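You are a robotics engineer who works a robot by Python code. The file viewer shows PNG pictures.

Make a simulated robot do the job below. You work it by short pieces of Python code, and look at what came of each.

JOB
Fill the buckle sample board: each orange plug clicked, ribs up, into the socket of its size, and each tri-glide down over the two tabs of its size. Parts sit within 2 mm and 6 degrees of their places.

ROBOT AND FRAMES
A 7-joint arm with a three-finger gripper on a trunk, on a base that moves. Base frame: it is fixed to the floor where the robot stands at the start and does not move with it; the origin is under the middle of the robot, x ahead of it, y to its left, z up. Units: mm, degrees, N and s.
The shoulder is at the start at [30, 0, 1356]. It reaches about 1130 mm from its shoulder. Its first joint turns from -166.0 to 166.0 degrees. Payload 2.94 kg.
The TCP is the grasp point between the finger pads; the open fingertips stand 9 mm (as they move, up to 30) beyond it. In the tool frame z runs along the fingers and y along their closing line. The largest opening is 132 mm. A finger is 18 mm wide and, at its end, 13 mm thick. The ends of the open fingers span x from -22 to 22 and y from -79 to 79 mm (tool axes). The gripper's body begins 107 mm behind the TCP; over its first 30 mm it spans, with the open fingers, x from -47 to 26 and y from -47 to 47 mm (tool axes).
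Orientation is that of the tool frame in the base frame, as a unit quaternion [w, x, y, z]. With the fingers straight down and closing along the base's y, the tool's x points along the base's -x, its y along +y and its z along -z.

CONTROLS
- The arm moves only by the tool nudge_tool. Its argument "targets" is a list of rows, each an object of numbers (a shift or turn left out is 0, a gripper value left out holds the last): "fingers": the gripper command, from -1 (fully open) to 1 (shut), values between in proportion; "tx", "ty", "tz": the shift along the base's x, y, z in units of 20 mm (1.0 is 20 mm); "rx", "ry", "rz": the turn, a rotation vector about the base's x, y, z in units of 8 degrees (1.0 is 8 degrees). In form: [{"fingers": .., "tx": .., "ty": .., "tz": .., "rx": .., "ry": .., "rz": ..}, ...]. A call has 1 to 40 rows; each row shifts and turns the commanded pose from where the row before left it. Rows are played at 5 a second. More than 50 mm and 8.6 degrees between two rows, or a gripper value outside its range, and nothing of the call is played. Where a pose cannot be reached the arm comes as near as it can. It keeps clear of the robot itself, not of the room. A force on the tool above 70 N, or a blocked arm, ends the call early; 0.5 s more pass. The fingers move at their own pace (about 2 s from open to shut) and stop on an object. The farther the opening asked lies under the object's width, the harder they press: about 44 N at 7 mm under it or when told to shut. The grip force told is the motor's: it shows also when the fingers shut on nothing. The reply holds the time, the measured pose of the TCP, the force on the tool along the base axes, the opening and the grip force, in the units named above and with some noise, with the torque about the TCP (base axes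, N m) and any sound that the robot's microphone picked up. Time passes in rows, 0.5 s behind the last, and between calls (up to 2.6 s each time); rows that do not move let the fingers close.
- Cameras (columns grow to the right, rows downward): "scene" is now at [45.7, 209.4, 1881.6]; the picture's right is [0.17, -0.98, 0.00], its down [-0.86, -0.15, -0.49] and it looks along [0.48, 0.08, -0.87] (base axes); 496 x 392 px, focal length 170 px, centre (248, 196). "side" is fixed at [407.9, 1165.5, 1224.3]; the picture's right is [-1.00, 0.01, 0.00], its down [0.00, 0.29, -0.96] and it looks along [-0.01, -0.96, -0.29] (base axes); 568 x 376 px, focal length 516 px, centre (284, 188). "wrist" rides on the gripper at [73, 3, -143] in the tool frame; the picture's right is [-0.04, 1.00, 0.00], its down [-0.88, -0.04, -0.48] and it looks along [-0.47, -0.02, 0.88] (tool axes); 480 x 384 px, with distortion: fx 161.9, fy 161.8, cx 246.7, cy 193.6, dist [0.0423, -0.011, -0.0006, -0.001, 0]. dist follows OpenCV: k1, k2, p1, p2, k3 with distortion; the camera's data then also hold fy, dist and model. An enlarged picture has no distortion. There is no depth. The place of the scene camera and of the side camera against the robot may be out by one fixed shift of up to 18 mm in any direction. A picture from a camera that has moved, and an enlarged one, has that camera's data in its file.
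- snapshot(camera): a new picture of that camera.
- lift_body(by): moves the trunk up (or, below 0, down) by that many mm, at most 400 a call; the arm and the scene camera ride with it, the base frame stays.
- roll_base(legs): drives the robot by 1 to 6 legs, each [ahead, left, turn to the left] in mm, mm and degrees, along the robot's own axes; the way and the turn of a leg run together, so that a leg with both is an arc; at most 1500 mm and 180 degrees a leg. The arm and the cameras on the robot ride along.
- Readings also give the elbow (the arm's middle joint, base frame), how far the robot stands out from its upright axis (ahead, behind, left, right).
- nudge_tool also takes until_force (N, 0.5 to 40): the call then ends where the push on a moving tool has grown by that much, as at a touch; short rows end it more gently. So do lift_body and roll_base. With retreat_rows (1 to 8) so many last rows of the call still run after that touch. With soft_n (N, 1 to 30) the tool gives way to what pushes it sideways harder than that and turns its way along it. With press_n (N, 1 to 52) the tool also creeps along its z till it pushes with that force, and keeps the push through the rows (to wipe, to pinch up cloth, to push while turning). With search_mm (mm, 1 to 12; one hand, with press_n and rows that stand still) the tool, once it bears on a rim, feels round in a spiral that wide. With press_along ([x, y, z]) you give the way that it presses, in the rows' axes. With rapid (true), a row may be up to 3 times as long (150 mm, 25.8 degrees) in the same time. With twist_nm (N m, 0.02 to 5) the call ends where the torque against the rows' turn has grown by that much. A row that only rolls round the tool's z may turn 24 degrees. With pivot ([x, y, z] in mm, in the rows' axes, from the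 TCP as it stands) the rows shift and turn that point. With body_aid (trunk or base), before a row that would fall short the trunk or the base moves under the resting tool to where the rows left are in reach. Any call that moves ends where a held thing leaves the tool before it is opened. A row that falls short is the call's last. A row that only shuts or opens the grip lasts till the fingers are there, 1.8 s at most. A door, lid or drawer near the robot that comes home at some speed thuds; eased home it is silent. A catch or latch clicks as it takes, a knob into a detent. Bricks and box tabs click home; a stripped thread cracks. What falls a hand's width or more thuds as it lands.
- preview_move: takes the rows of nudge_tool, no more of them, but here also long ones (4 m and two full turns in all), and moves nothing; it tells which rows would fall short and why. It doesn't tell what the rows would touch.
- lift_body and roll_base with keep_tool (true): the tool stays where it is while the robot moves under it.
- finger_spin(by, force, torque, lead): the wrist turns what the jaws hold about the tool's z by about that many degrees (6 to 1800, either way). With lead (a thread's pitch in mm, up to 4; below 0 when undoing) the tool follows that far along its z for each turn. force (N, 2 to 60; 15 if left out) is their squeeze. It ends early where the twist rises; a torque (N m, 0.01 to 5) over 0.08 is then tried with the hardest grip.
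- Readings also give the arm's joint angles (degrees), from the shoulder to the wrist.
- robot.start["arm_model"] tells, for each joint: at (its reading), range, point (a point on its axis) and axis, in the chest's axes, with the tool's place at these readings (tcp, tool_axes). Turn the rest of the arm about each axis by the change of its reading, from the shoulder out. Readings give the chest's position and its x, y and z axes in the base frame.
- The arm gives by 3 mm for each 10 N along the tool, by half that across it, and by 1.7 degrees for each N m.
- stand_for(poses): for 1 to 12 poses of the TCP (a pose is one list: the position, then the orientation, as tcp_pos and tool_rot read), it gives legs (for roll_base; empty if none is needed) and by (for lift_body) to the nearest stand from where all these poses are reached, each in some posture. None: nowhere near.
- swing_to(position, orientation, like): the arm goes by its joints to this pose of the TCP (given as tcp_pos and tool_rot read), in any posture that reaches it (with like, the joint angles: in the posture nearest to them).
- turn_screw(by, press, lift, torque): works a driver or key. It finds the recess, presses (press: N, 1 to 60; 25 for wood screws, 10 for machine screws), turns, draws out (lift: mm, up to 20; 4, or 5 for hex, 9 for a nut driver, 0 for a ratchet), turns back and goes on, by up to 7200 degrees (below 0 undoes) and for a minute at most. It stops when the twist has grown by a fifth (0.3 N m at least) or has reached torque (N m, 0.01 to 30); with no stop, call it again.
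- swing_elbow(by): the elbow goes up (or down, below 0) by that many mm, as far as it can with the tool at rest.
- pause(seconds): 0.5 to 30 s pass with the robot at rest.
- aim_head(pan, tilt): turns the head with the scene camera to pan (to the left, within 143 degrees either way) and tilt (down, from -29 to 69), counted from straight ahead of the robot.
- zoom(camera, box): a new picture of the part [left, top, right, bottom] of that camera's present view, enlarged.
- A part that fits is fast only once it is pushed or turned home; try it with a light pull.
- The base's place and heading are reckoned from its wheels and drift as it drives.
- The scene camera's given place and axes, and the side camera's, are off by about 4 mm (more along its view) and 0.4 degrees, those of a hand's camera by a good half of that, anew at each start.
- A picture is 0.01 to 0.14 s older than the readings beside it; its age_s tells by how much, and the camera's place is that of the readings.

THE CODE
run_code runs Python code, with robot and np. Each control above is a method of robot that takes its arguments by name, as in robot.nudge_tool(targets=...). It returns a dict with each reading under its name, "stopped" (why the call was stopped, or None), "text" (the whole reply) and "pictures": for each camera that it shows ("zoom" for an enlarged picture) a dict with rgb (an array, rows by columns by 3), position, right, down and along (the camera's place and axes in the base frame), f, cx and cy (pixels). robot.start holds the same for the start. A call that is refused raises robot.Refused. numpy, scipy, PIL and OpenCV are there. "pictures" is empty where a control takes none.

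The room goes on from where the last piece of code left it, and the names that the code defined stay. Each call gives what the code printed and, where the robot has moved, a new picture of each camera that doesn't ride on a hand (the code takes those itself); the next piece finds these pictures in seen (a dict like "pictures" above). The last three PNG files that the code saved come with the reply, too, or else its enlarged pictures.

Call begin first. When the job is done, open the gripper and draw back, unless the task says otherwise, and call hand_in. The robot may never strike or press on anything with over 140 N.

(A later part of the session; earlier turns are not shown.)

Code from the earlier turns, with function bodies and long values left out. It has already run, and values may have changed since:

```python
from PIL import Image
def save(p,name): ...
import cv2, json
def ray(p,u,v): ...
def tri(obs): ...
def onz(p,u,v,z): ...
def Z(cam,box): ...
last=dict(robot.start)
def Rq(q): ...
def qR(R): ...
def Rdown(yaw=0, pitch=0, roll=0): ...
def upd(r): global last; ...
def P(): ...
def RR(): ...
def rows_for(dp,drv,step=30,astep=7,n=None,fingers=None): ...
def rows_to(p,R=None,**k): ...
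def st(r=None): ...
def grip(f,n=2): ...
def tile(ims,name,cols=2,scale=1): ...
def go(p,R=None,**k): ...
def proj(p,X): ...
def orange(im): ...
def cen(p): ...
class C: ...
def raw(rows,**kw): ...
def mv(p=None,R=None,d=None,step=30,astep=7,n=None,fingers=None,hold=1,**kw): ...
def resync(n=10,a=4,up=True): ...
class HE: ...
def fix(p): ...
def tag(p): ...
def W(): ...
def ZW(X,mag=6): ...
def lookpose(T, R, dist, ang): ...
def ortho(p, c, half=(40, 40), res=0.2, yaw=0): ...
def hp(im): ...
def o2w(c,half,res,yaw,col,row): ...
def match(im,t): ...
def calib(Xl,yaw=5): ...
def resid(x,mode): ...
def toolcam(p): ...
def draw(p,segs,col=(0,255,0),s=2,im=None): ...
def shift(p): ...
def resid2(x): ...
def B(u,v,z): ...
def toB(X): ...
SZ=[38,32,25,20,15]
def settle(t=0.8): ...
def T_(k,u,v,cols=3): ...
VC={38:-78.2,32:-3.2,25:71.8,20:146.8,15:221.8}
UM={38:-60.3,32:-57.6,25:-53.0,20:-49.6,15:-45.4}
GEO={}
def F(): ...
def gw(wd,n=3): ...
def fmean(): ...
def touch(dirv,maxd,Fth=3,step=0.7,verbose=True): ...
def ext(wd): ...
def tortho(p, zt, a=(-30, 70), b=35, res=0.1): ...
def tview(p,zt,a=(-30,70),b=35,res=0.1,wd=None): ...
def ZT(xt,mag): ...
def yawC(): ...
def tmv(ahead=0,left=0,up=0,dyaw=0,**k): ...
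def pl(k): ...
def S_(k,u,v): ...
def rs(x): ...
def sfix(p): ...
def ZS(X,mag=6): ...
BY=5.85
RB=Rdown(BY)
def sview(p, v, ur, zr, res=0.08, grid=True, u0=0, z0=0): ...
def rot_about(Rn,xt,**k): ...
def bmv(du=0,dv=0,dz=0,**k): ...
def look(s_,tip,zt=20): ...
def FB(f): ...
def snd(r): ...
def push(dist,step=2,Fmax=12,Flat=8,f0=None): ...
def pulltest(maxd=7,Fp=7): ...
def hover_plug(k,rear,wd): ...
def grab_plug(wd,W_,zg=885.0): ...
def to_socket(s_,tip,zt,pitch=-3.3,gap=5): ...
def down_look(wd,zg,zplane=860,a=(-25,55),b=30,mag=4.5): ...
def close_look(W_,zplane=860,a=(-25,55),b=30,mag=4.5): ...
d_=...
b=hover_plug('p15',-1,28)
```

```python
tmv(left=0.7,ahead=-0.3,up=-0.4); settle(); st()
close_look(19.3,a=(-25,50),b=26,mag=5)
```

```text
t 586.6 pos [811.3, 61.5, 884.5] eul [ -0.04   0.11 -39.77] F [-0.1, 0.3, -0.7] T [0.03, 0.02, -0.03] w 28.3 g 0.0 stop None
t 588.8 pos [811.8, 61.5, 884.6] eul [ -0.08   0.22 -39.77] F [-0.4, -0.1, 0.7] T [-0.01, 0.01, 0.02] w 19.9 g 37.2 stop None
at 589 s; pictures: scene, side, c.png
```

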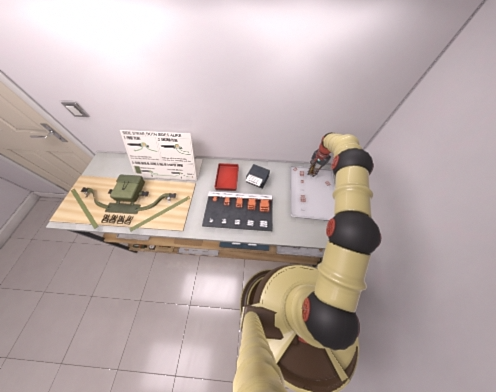

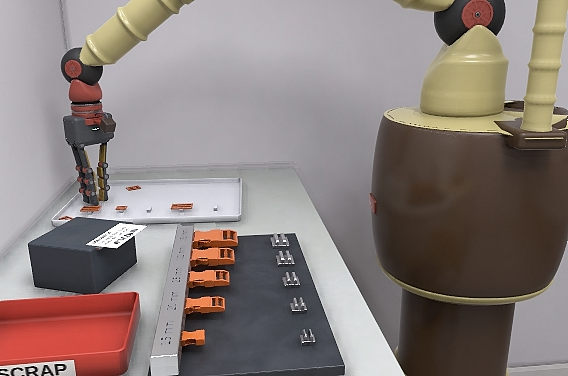

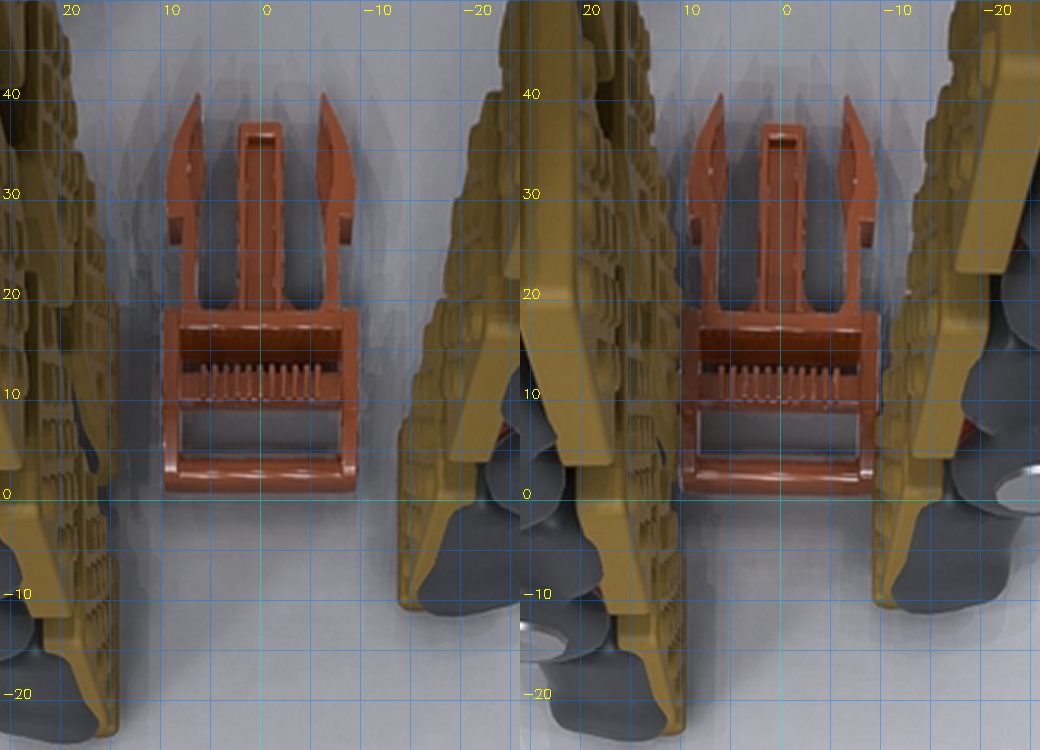

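```python
def to_socket(s_,tip,zt,pitch=-3.3,gap=5):
    mv(d=(0,0,15),step=5); st(); mv([C.p[0]-20,C.p[1],990])
    R=Rdown(BY,pitch); T_=B(UM[s_]-gap,VC[s_]-0.4,883.3)-R.apply([-tip,0,zt])
    mv([T_[0],T_[1],990],R); mv(T_+[0,0,14],step=15); mv(T_,step=4); settle(1.2); st()
    return look(s_,tip,23)
pw,ps=to_socket(15,41,27.4,pitch=-2.2)
```

```text
t 589.9 pos [811.4, 60.2, 897.0] eul [ -0.08   0.22 -39.77] F [-0.3, 0.5, 0.0] T [-0.01, -0.01, -0.01] w 19.9 g 36.9 stop None
t 601.1 pos [448.6, 644.6, 908.4] eul [ 0.12 -2.19  5.84] F [-0.3, 0.8, -0.4] T [0.0, 0.03, 0.01] w 19.9 g 36.8 stop None
at 601 s; pictures: scene, side, a.png, b.png
```

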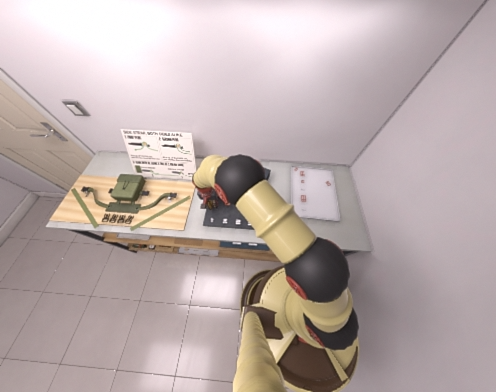

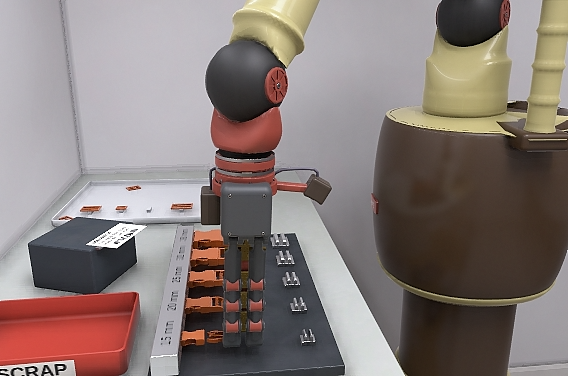

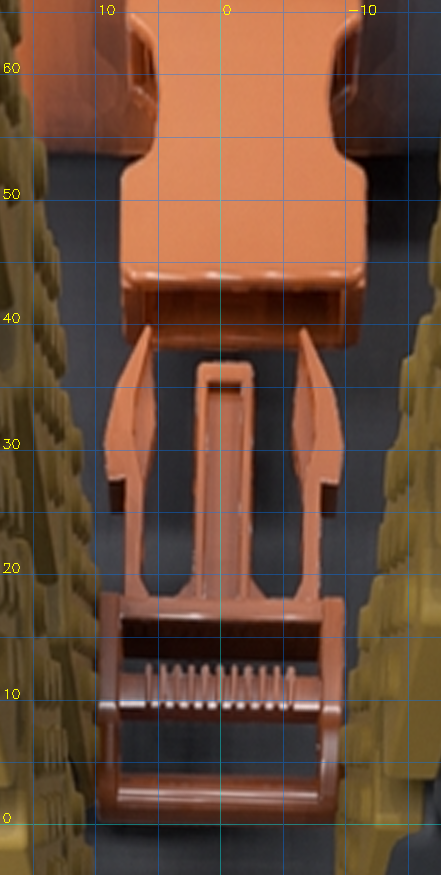

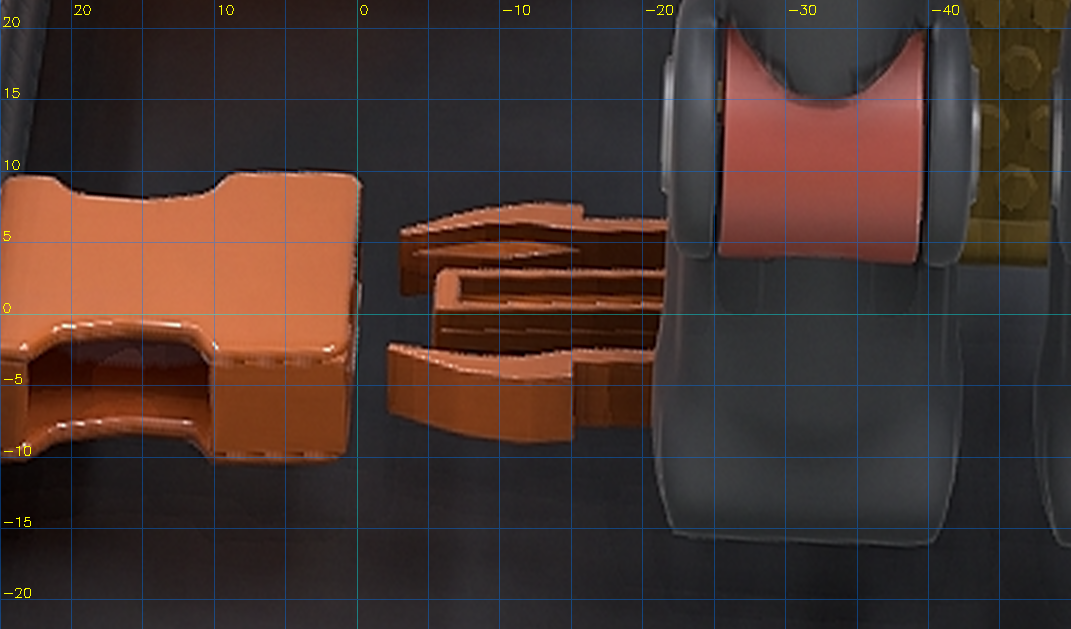

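```python
rot_about(Rdown(BY+0.7,-2.2),[-40,0,27],astep=1); bmv(dv=-1.4,du=0.8,dz=-0.5); settle(1); st()
pw,ps=look(15,41,23)
```

```text
t 603.0 pos [451.3, 643.2, 909.7] eul [ 0.12 -2.07  6.19] F [0.4, -0.5, -0.1] T [0.02, -0.01, -0.01] w 19.9 g 36.7 stop None
at 603 s; pictures: scene, side, a.png, b.png
```

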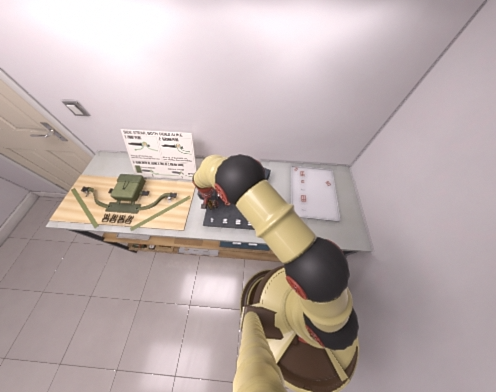

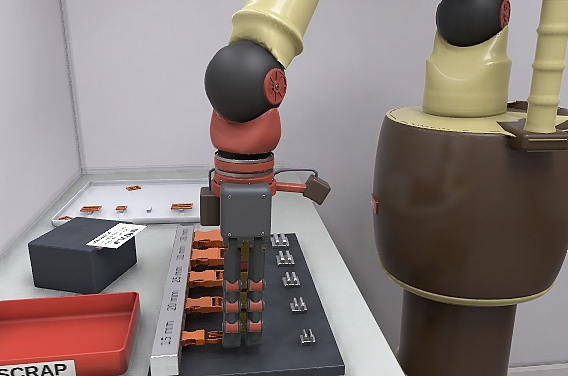

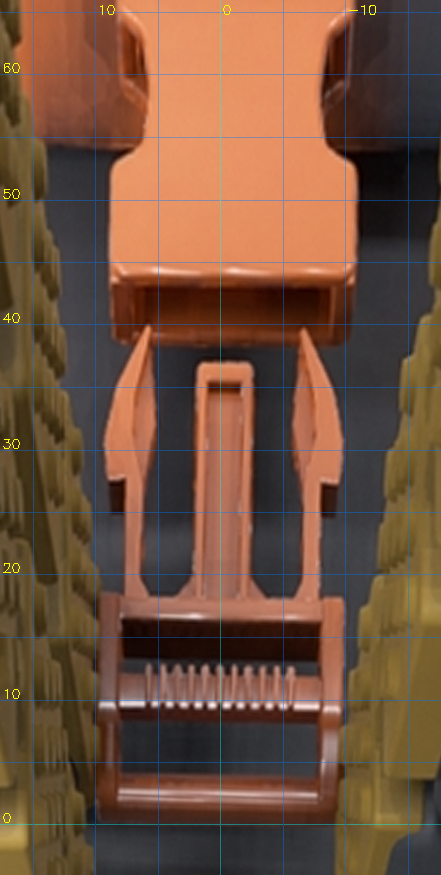

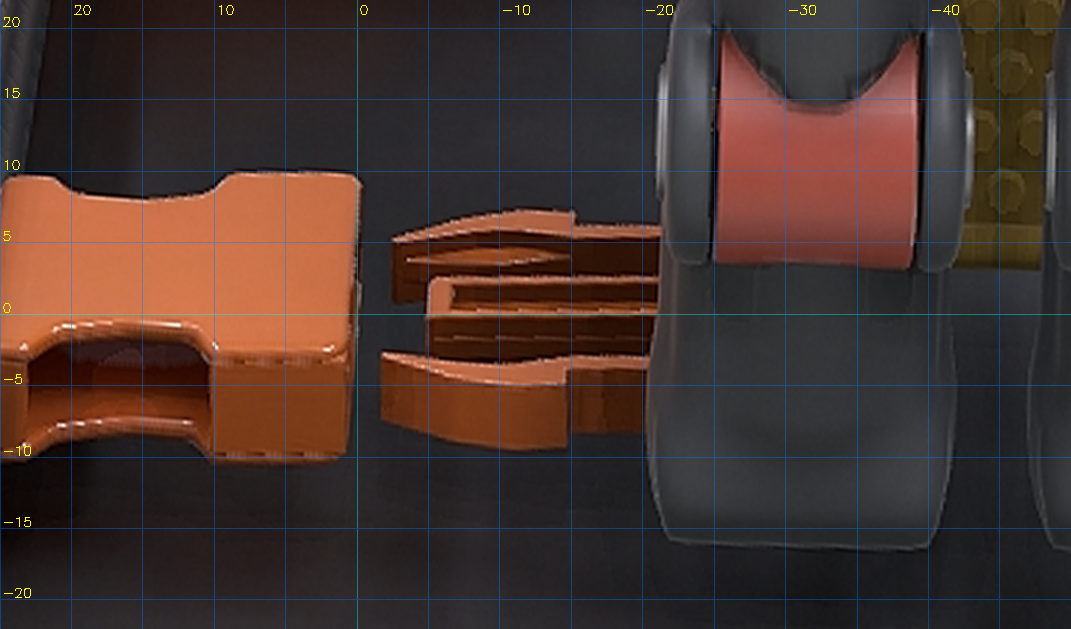

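```python
bmv(dv=-0.6,du=0.8,dz=0.5); settle(1); st()
pw,ps=look(15,41,23)
```

```text
t 604.5 pos [450.9, 640.3, 908.8] eul [ 0.12 -2.07  6.19] F [-0.2, 0.2, -1.1] T [-0.03, 0.01, 0.0] w 19.9 g 37.0 stop None
at 605 s; pictures: scene, side, a.png, b.png
```

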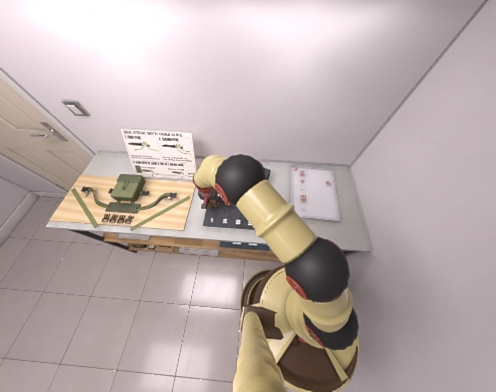

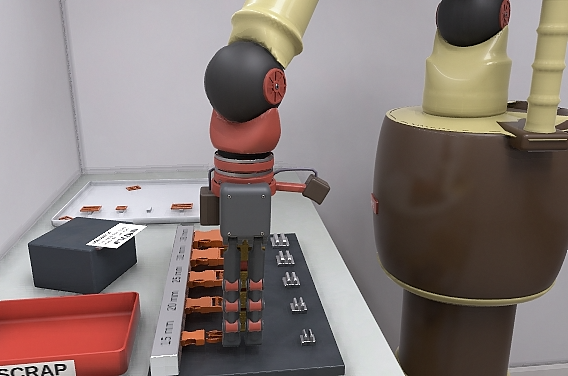

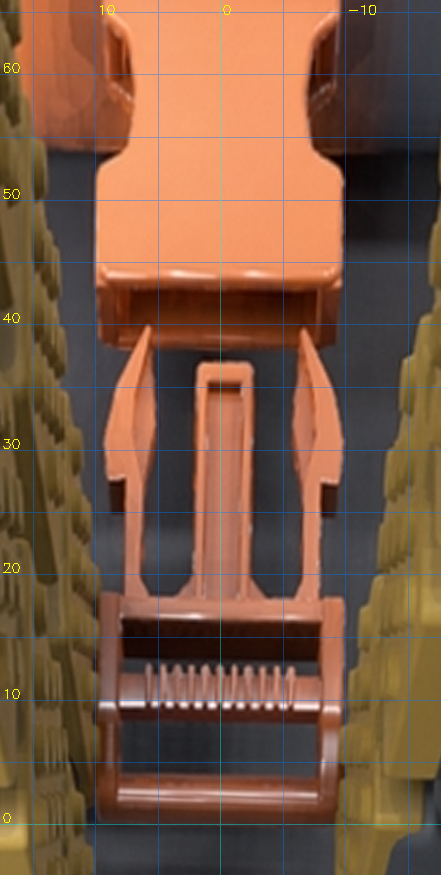

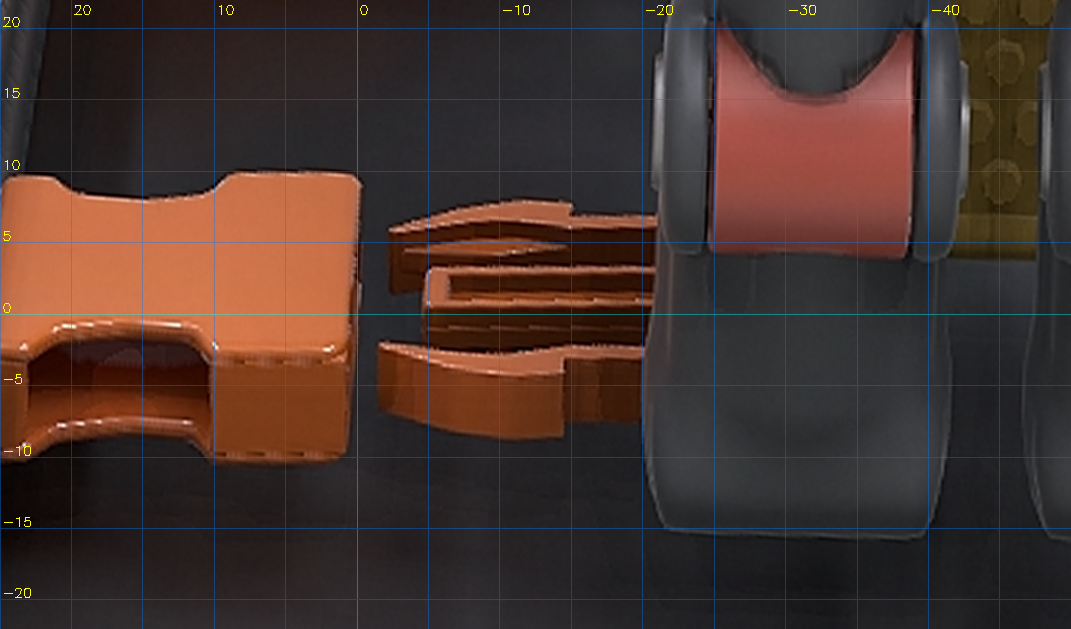

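```python
bmv(dv=0.2,dz=0.3)
d_=push(7,step=1,Fmax=3,Flat=3)
if d_>=7: d_=push(13.5,step=1.5,Fmax=8,Flat=5)
pw,ps=look(15,41,23)
```

```text
1.0 cmd [-86.52 219.75 909.41] read [-84.64 219.77 909.3 ] F [-0.74 -0.33  0.  ] T [-0.   -0.03  0.  ] w 19.9 []
2.0 cmd [-85.52 219.75 909.41] read [-82.65 220.57 908.9 ] F [ 0.08 -0.21  0.1 ] T [ 0.01 -0.01 -0.03] w 19.9 []
3.0 cmd [-84.52 219.75 909.41] read [-81.8  221.99 909.7 ] F [ 0.44 -0.65 -1.  ] T [-0.01  0.04  0.01] w 19.9 []
4.0 cmd [-83.52 219.75 909.41] read [-81.64 220.57 908.3 ] F [0.34 0.37 0.5 ] T [-0.01  0.    0.02] w 19.9 []
5.0 cmd [-82.52 219.75 909.41] read [-79.39 220.04 908.7 ] F [-0.03  0.71  0.7 ] T [ 0.01 -0.    0.02] w 19.9 []
6.0 cmd [-81.52 219.75 909.41] read [-78.74 221.48 907.7 ] F [ 0.37 -0.34  0.7 ] T [-0.02  0.01  0.  ] w 19.9 []
7.0 cmd [-80.52 219.75 909.41] read [-78.42 222.55 909.6 ] F [-0.55  0.56 -0.2 ] T [-0.04  0.04  0.02] w 19.9 []
1.5 cmd [-79.02 219.75 909.41] read [-77.  220.8 909.2] F [-1.16  0.42 -0.6 ] T [ 0.02  0.08 -0.01] w 19.9 []
3.0 cmd [-77.52 219.75 909.41] read [-76.83 221.48 907.8 ] F [-1.54  0.66 -0.1 ] T [0.02 0.07 0.04] w 19.9 []
4.5 cmd [-76.02 219.75 909.41] read [-75.01 220.59 909.  ] F [-1.29  0.13  0.1 ] T [-0.    0.07  0.01] w 19.9 []
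6.0 cmd [-74.52 219.75 909.41] read [-71.34 221.02 908.6 ] F [-1.18  0.22  0.1 ] T [ 0.01  0.02 -0.02] w 19.9 []
7.5 cmd [-73.02 219.75 909.41] read [-70.26 221.82 909.  ] F [-0.96 -0.51 -1.2 ] T [0.01 0.09 0.05] w 19.9 []
9.0 cmd [-71.52 219.75 909.41] read [-70.06 221.8  909.  ] F [-2.39  1.25 -0.4 ] T [-0.    0.07  0.03] w 19.9 []
10.5 cmd [-70.02 219.75 909.41] read [-68.52 221.14 909.6 ] F [-1.41 -0.06  0.3 ] T [0.04 0.03 0.01] w 19.9 []
12.0 cmd [-68.52 219.75 909.41] read [-66.41 221.12 908.8 ] F [-2.38  0.34 -0.2 ] T [0.01 0.06 0.02] w 19.9 []
13.5 cmd [-67.02 219.75 909.41] read [-65.   223.09 910.1 ] F [-0.52 -0.15 -0.2 ] T [0.02 0.08 0.  ] w 19.9 []
at 617 s; pictures: scene, side, a.png, b.png
```

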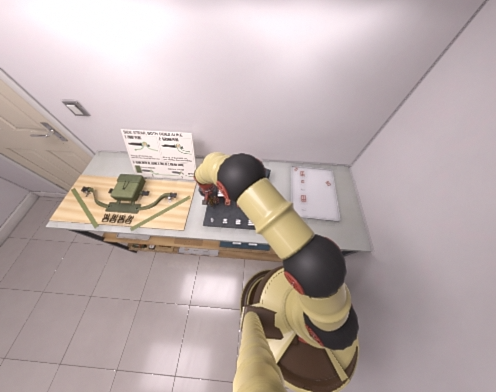

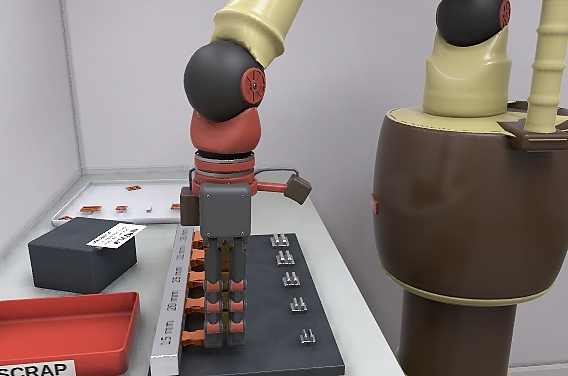

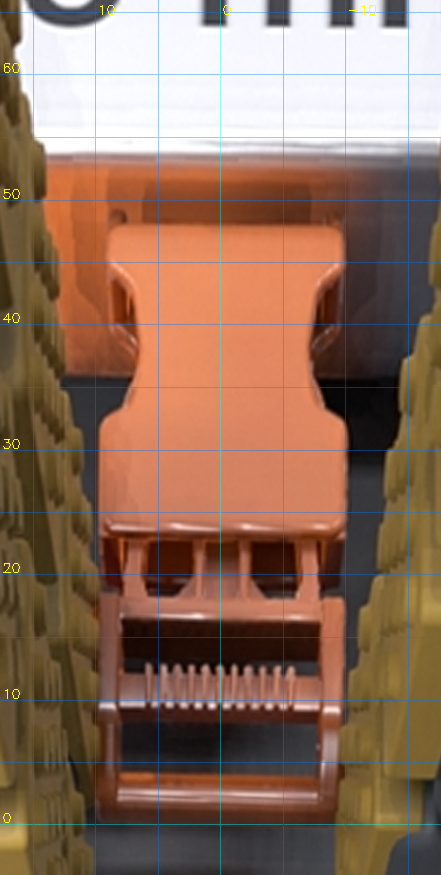

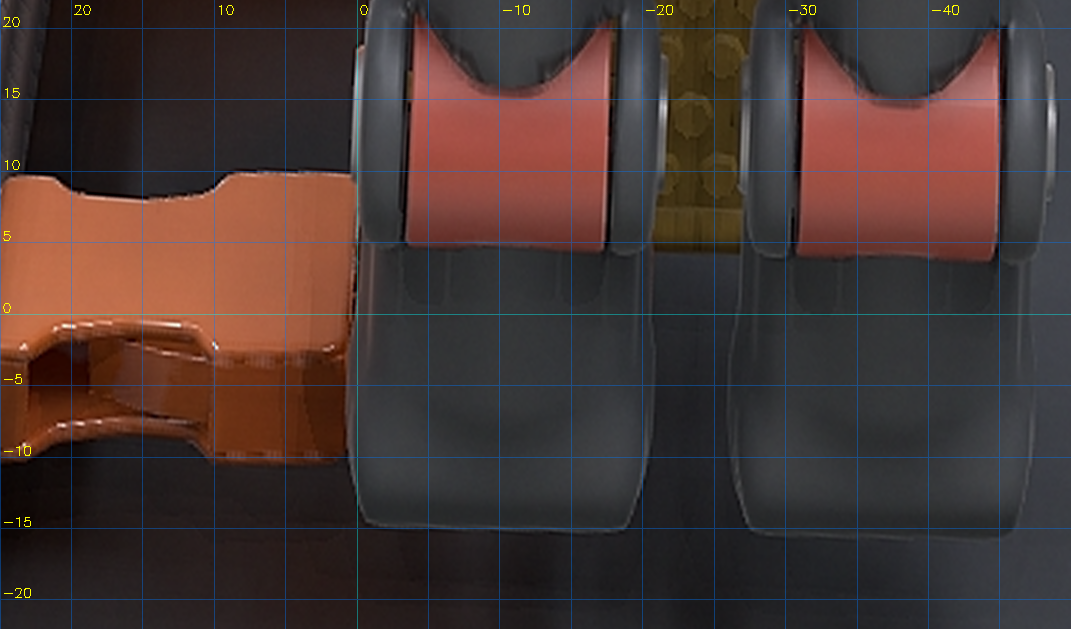

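```python
gw(26,3); bmv(du=-4.2); settle(); pw=ZT([-20,0,24],6); c1=tview(pw,23,(-15,50),18,0.08)
gw(12,5); st(); pw=ZT([-20,0,24],6); c2=tview(pw,23,(-15,50),18,0.08); tile([c1,c2],'c.png',2)
push(8,step=0.8,Fmax=7,Flat=5)
pw,ps=look(15,41,23)
```

```text
t 621.7 pos [466.4, 643.1, 908.7] eul [-0.11 -1.95  6.43] F [0.0, 0.5, 0.5] T [-0.01, -0.02, -0.01] w 19.8 g 44.2 stop None
0.8 cmd [-70.42 219.75 909.41] read [-68.69 222.36 909.5 ] F [-1.04  0.61  0.  ] T [0.01 0.04 0.03] w 19.8 []
1.6 cmd [-69.62 219.75 909.41] read [-68.39 222.43 909.4 ] F [0.21 1.08 0.  ] T [0.   0.02 0.05] w 19.8 []
2.4 cmd [-68.82 219.75 909.41] read [-68.34 221.92 909.2 ] F [-2.19  0.22 -0.4 ] T [0.   0.03 0.02] w 19.8 []
3.2 cmd [-68.02 219.75 909.41] read [-65.74 221.76 909.2 ] F [ 3.12  0.08 -1.3 ] T [ 0.02 -0.03  0.08] w 19.8 ['heard: snap']
at 625 s; pictures: scene, side, c.png, a.png, b.png
```

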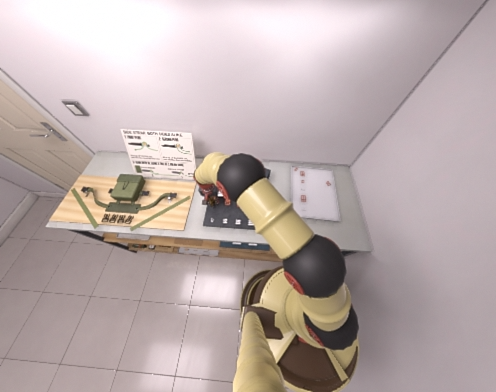

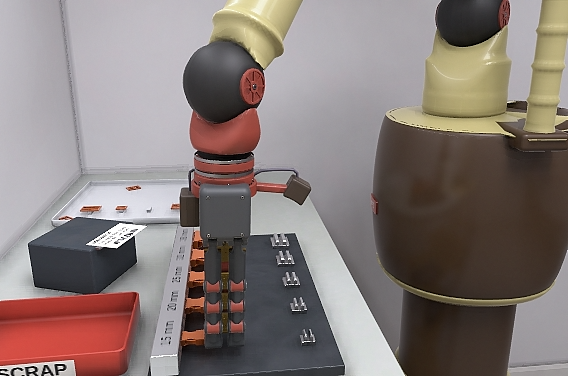

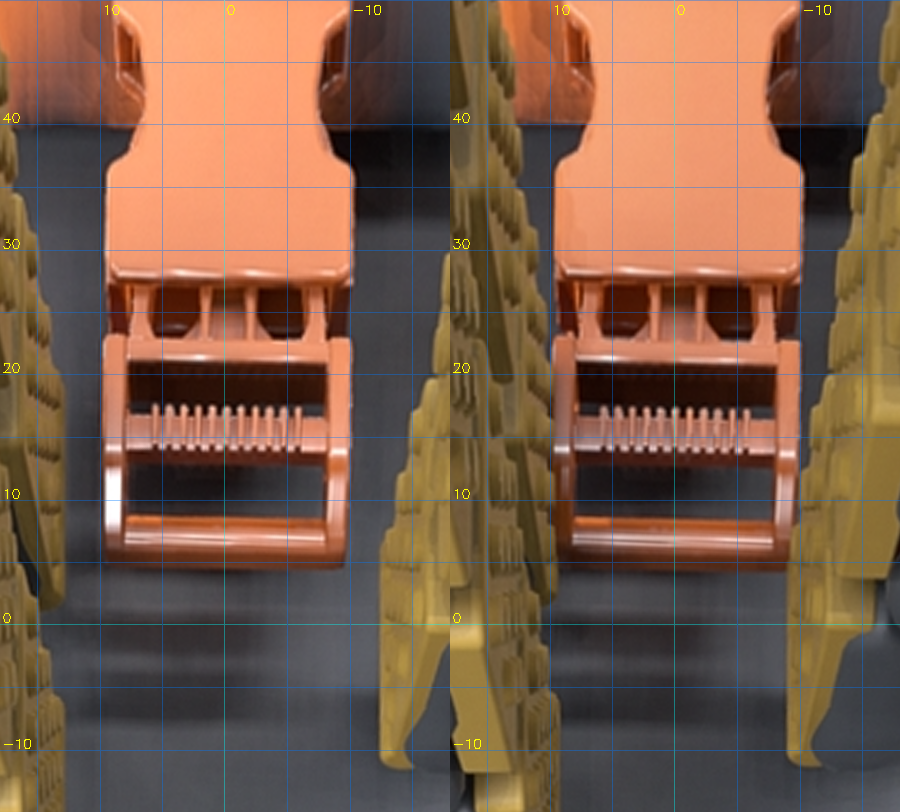

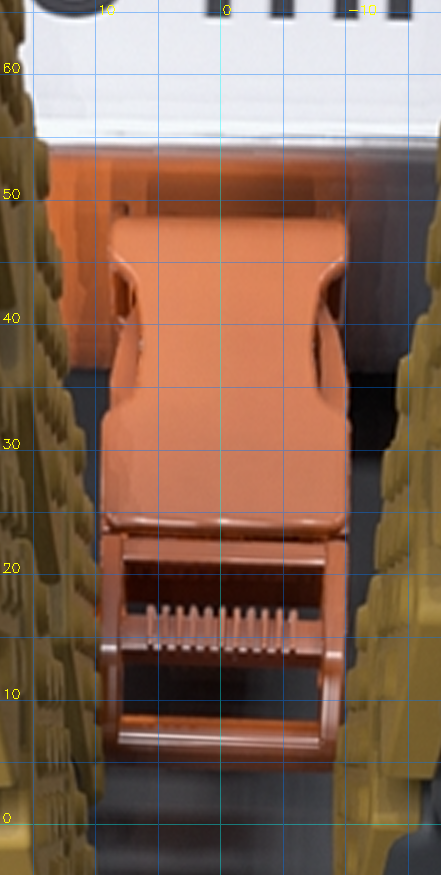

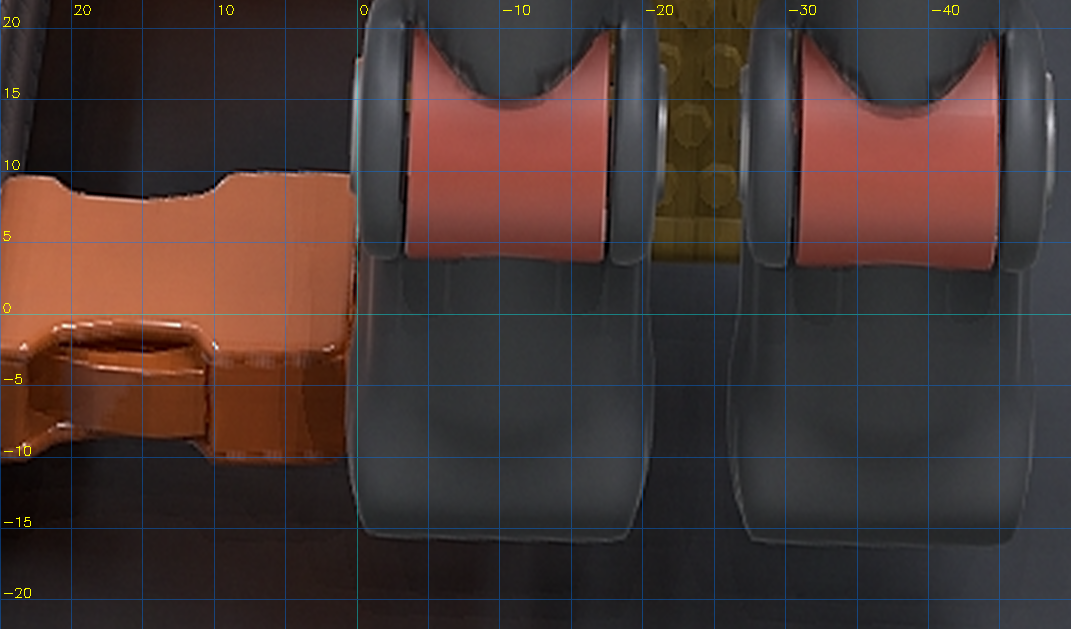

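```python
pulltest(maxd=3,Fp=4)
gw(30,3); mv(d=(0,0,50),step=12); mv(R=RB); resync(10)
def tg(k):
    X=GEO[k]; d=X[2:].mean(0)-X[:2].mean(0); return X.mean(0)*[1,1,0],np.degrees(np.arctan2(d[1],d[0]))
def hover_tg(c,yw,wd,ztop,zh=908):
    mv([C.p[0],C.p[1],985]); gw(wd,1); mv(c+[0,0,985],Rdown(yw)); mv(c+[0,0,zh],step=15); settle()
    p=ZT([0,0,40],3.8); st(); im=tview(p,C.p[2]-ztop,(-35,35),45,0.1,wd); Image.fromarray(im).save('a.png'); return p
c,yw=tg('t38'); p=hover_tg(c,yw-90,56,863)
```

```text
pull 1 [ 6.17  1.38 -3.3 ] [-65.76 221.56 909.2 ]
rest [ 2.03  2.1  -1.8 ]
resync [ 2.76  2.01 -0.45] [0.54 0.78 0.81] [-0.01  0.44  0.01] [0.03 0.05 0.03]
t 646.6 pos [609.4, 116.2, 909.0] eul [ -0.18  -0.64 -87.08] F [0.6, -0.8, 0.0] T [0.02, 0.0, 0.02] w 55.5 g 0.0 stop None
at 647 s; pictures: scene, side, a.png
```

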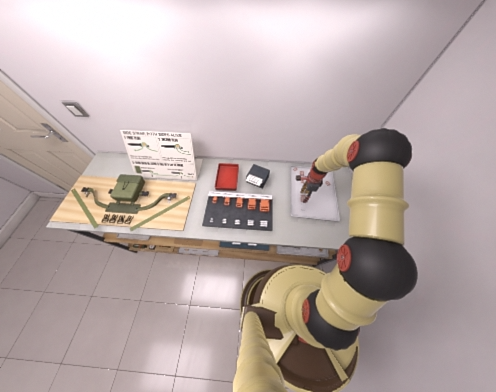

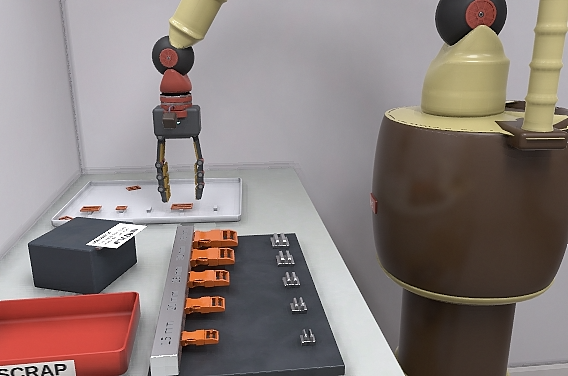

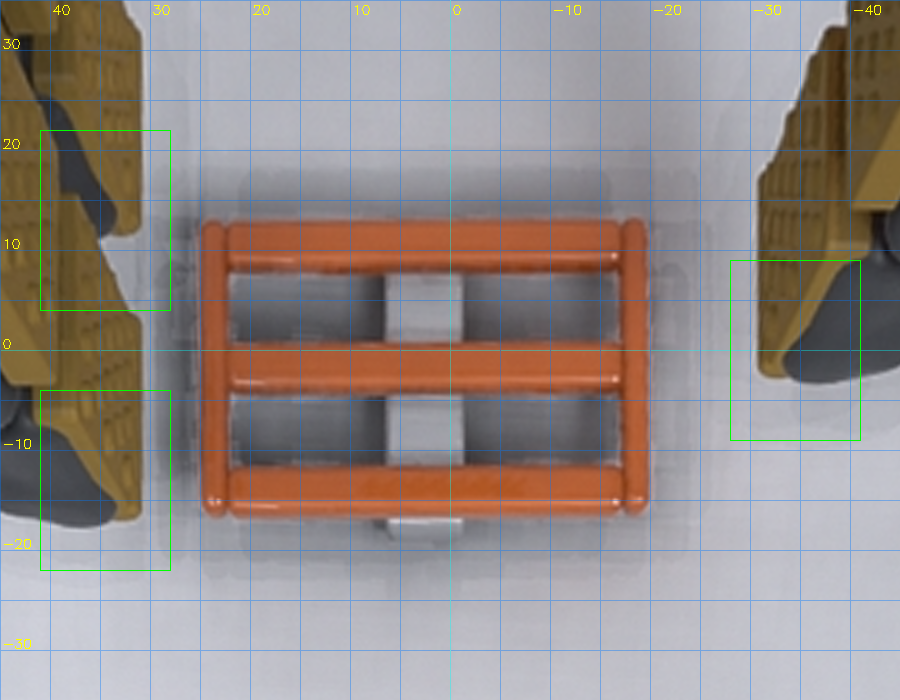

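```python
def fixR(R=None):
    R=C.R if R is None else R
    C.R=RR(); mv(R=R,hold=2)
def tg_meas(p,zt,a=(-22,22),b=28,res=0.1):
    im=tortho(p,zt,a,b,res).astype(float); r,g,bl=im[...,0],im[...,1],im[...,2]
    m=((r>1.3*g)&(r>1.5*bl)&(r>60)).astype(np.uint8); m=cv2.morphologyEx(m,cv2.MORPH_CLOSE,np.ones((9,9),np.uint8))
    n,lab,stt,_=cv2.connectedComponentsWithStats(m); k=1+np.argmax(stt[1:,4]); ys,xs=np.nonzero(lab==k)
    (cx,cy),(w_,h_),an=cv2.minAreaRect(np.stack([xs,ys],1).astype(np.float32))
    while an>45: an-=90; w_,h_=h_,w_
    while an<-45: an+=90; w_,h_=h_,w_
    o=dict(ahead=a[1]-(cy+.5)*res,left=b-(cx+.5)*res,yaw=-an,L=w_*res,W=h_*res); print({k:round(float(v),2) for k,v in o.items()}); return o
def tg_look(zmid,wd=None,name='a.png',mag=4.5,b=28):
    settle(); p=ZT([0,0,C.p[2]-zmid],mag); o=tg_meas(p,C.p[2]-zmid,b=b); im=tview(p,C.p[2]-zmid,(-28,28),38,0.1,wd)
    if name: Image.fromarray(im).save(name)
    return o,im
fixR(); o,_=tg_look(862.2); st()
tmv(o['ahead'],o['left'],0,o['yaw']); mv([C.p[0],C.p[1],888.6],step=4)
o,_=tg_look(862.2,56); st()
tile([ZS(C.p+[0,0,-25])],'b.png',1,2)
```

```text
{'ahead': 0.02, 'left': 2.15, 'yaw': 0.27, 'L': 45.13, 'W': 30.06}
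t 648.2 pos [609.6, 117.0, 908.5] eul [  0.01   0.32 -87.  ] F [-0.5, 0.6, 0.4] T [0.03, 0.0, 0.01] w 55.5 g 0.0 stop None
{'ahead': -0.84, 'left': 0.01, 'yaw': 0.41, 'L': 45.42, 'W': 30.08}
t 650.9 pos [612.1, 116.0, 888.3] eul [  0.01   0.32 -87.  ] F [0.3, -1.0, 0.3] T [-0.03, -0.01, -0.01] w 55.5 g 0.1 stop None
at 651 s; pictures: scene, side, a.png, b.png
```

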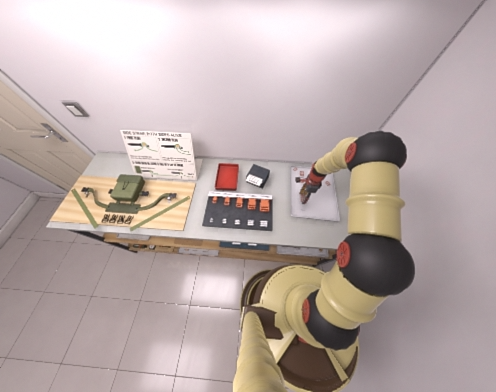

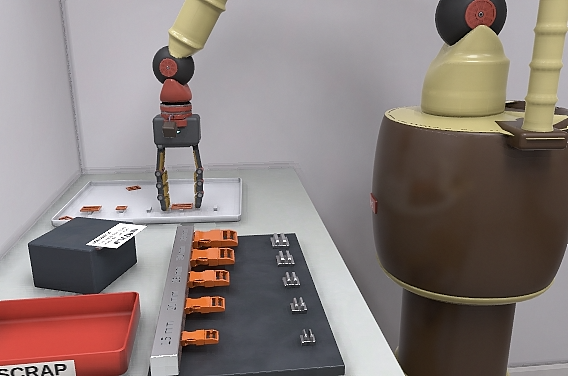

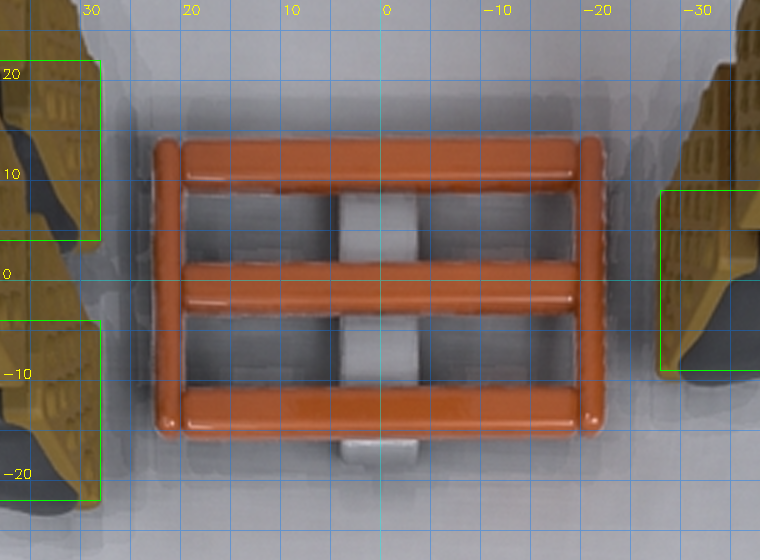

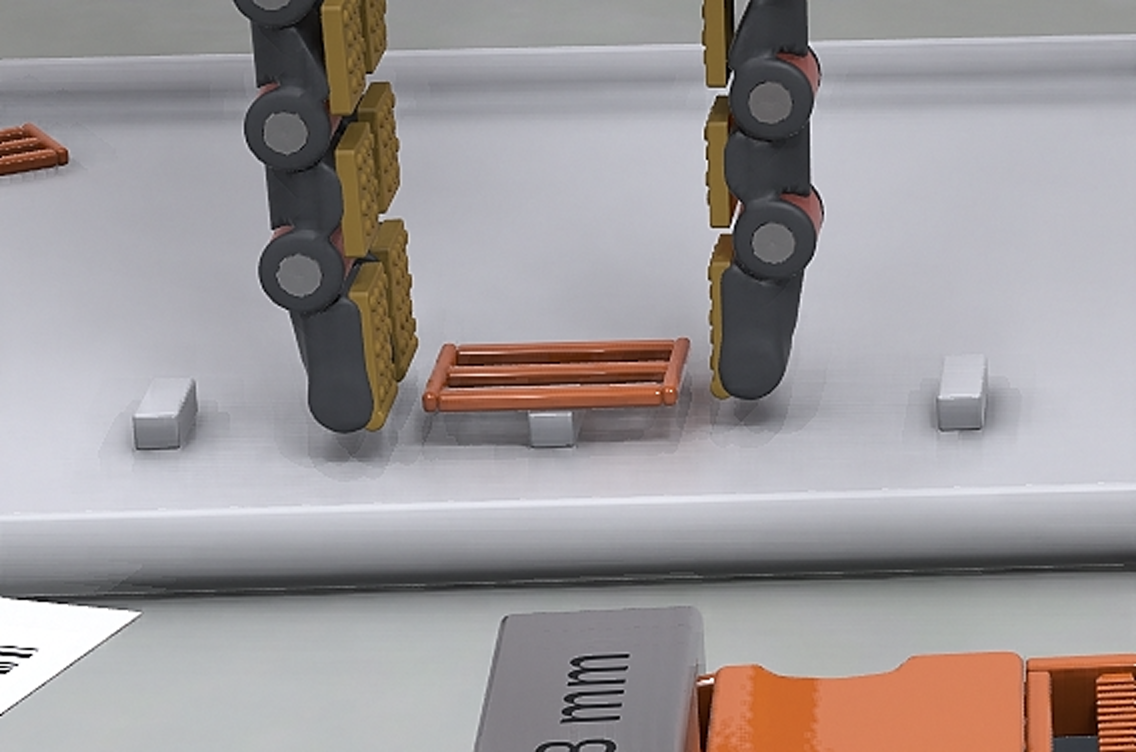

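```python
tmv(-0.7,0,-0.8); gw(39.5,5); st(); ZG=C.p[2]-862.2
o,i1=tg_look(862.2,name=None)
mv(d=(0,0,12),step=4); st(); o,i2=tg_look(C.p[2]-ZG,name=None); tile([i1,i2],'a.png',2)
```

```text
t 653.3 pos [610.8, 117.9, 890.2] eul [ -0.07   0.25 -87.  ] F [0.1, 0.5, 1.9] T [0.06, 0.04, 0.01] w 44.5 g 25.2 stop None
{'ahead': 1.88, 'left': -1.5, 'yaw': 2.55, 'L': 54.53, 'W': 35.15}
t 655.4 pos [611.9, 117.0, 900.7] eul [ -0.08   0.08 -87.  ] F [0.3, -0.2, -0.2] T [-0.01, -0.01, -0.01] w 44.5 g 25.5 stop None
{'ahead': 2.75, 'left': -0.75, 'yaw': -0.0, 'L': 54.4, 'W': 35.6}
at 656 s; pictures: scene, side, a.png
```

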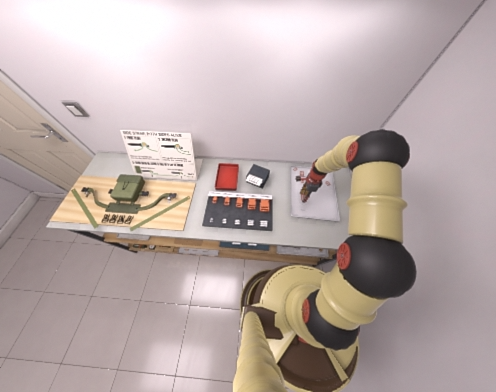

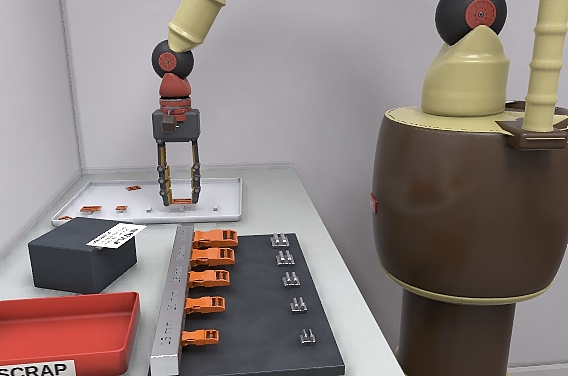

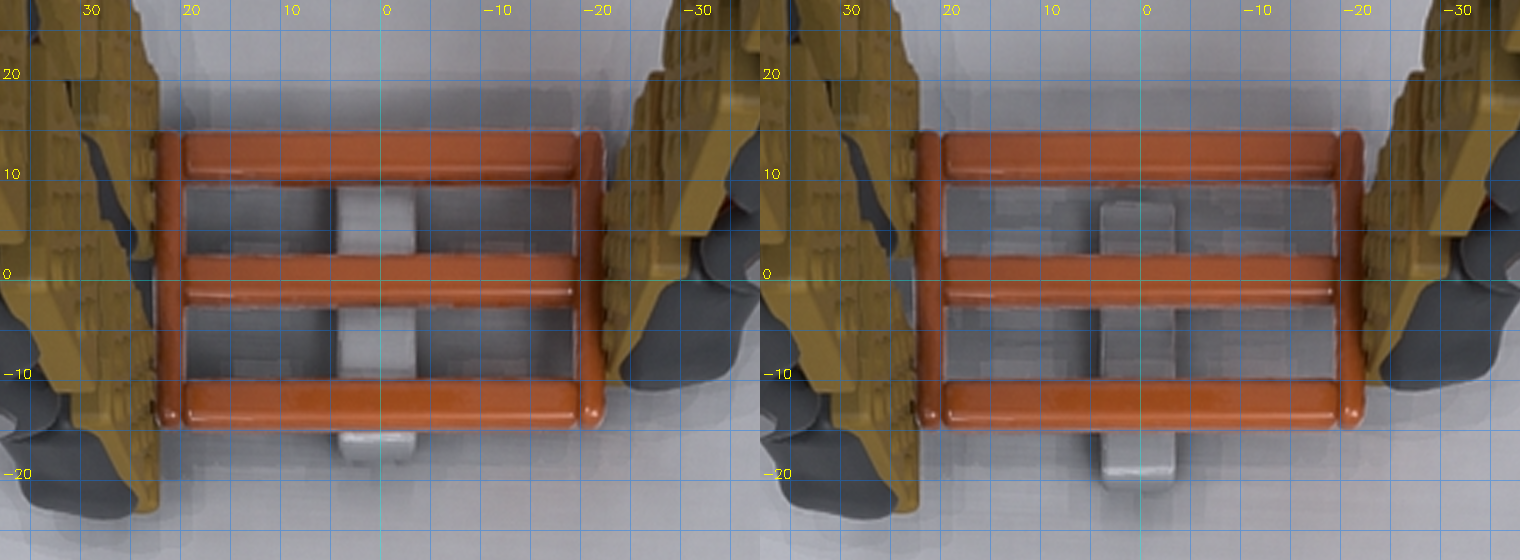

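```python
def tg_meas(p,zt,a=(-22,22),b=28,res=0.1):
    im=tortho(p,zt,a,b,res).astype(float); r,g,bl=im[...,0],im[...,1],im[...,2]
    m=((r>1.5*g)&(r>1.6*bl)&(r>70)).astype(np.uint8); m=cv2.morphologyEx(m,cv2.MORPH_OPEN,np.ones((5,5),np.uint8)); m=cv2.morphologyEx(m,cv2.MORPH_CLOSE,np.ones((13,13),np.uint8))
    n,lab,stt,_=cv2.connectedComponentsWithStats(m); k=1+np.argmax(stt[1:,4]); ys,xs=np.nonzero(lab==k)
    (cx,cy),(w_,h_),an=cv2.minAreaRect(np.stack([xs,ys],1).astype(np.float32))
    while an>45: an-=90; w_,h_=h_,w_
    while an<-45: an+=90; w_,h_=h_,w_
    o=dict(ahead=a[1]-(cy+.5)*res,left=b-(cx+.5)*res,yaw=-an,L=w_*res,W=h_*res); print({k:round(float(v),2) for k,v in o.items()}); return o
TP={s_:B(-163.9,VC[s_]-0.2,873.5) for s_ in SZ}
def tab_look(s_,mag=6):
    settle(1); p=ZT([0,0,28],mag); h=s_/2+10
    a=tview(p,ZG,(-22,22),h,0.07); b=tview(p,C.p[2]-882,(-22,22),h,0.07); tile([a,b],'a.png',2)
    ps=ZS(TP[s_]+[0,0,8]); Image.fromarray(sview(ps,VC[s_]+s_/2,(-30,30),(-12,32),0.06,True,-163.9,873.5)).save('b.png'); st()
    return p,ps
def to_tabs(s_,gap=3):
    mv([C.p[0],C.p[1],985]); T_=TP[s_].copy(); T_[2]=882+gap+2+ZG
    mv([T_[0],T_[1],985],RB); fixR(RB); mv(T_+[0,0,14],step=15); mv(T_,step=4); return tab_look(s_)
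p,ps=to_tabs(38)
```

```text
t 665.5 pos [401.9, 335.7, 911.2] eul [0.12 0.11 5.73] F [0.3, 0.9, -0.4] T [0.01, 0.01, 0.0] w 44.5 g 25.3 stop None
at 666 s; pictures: scene, side, a.png, b.png
```

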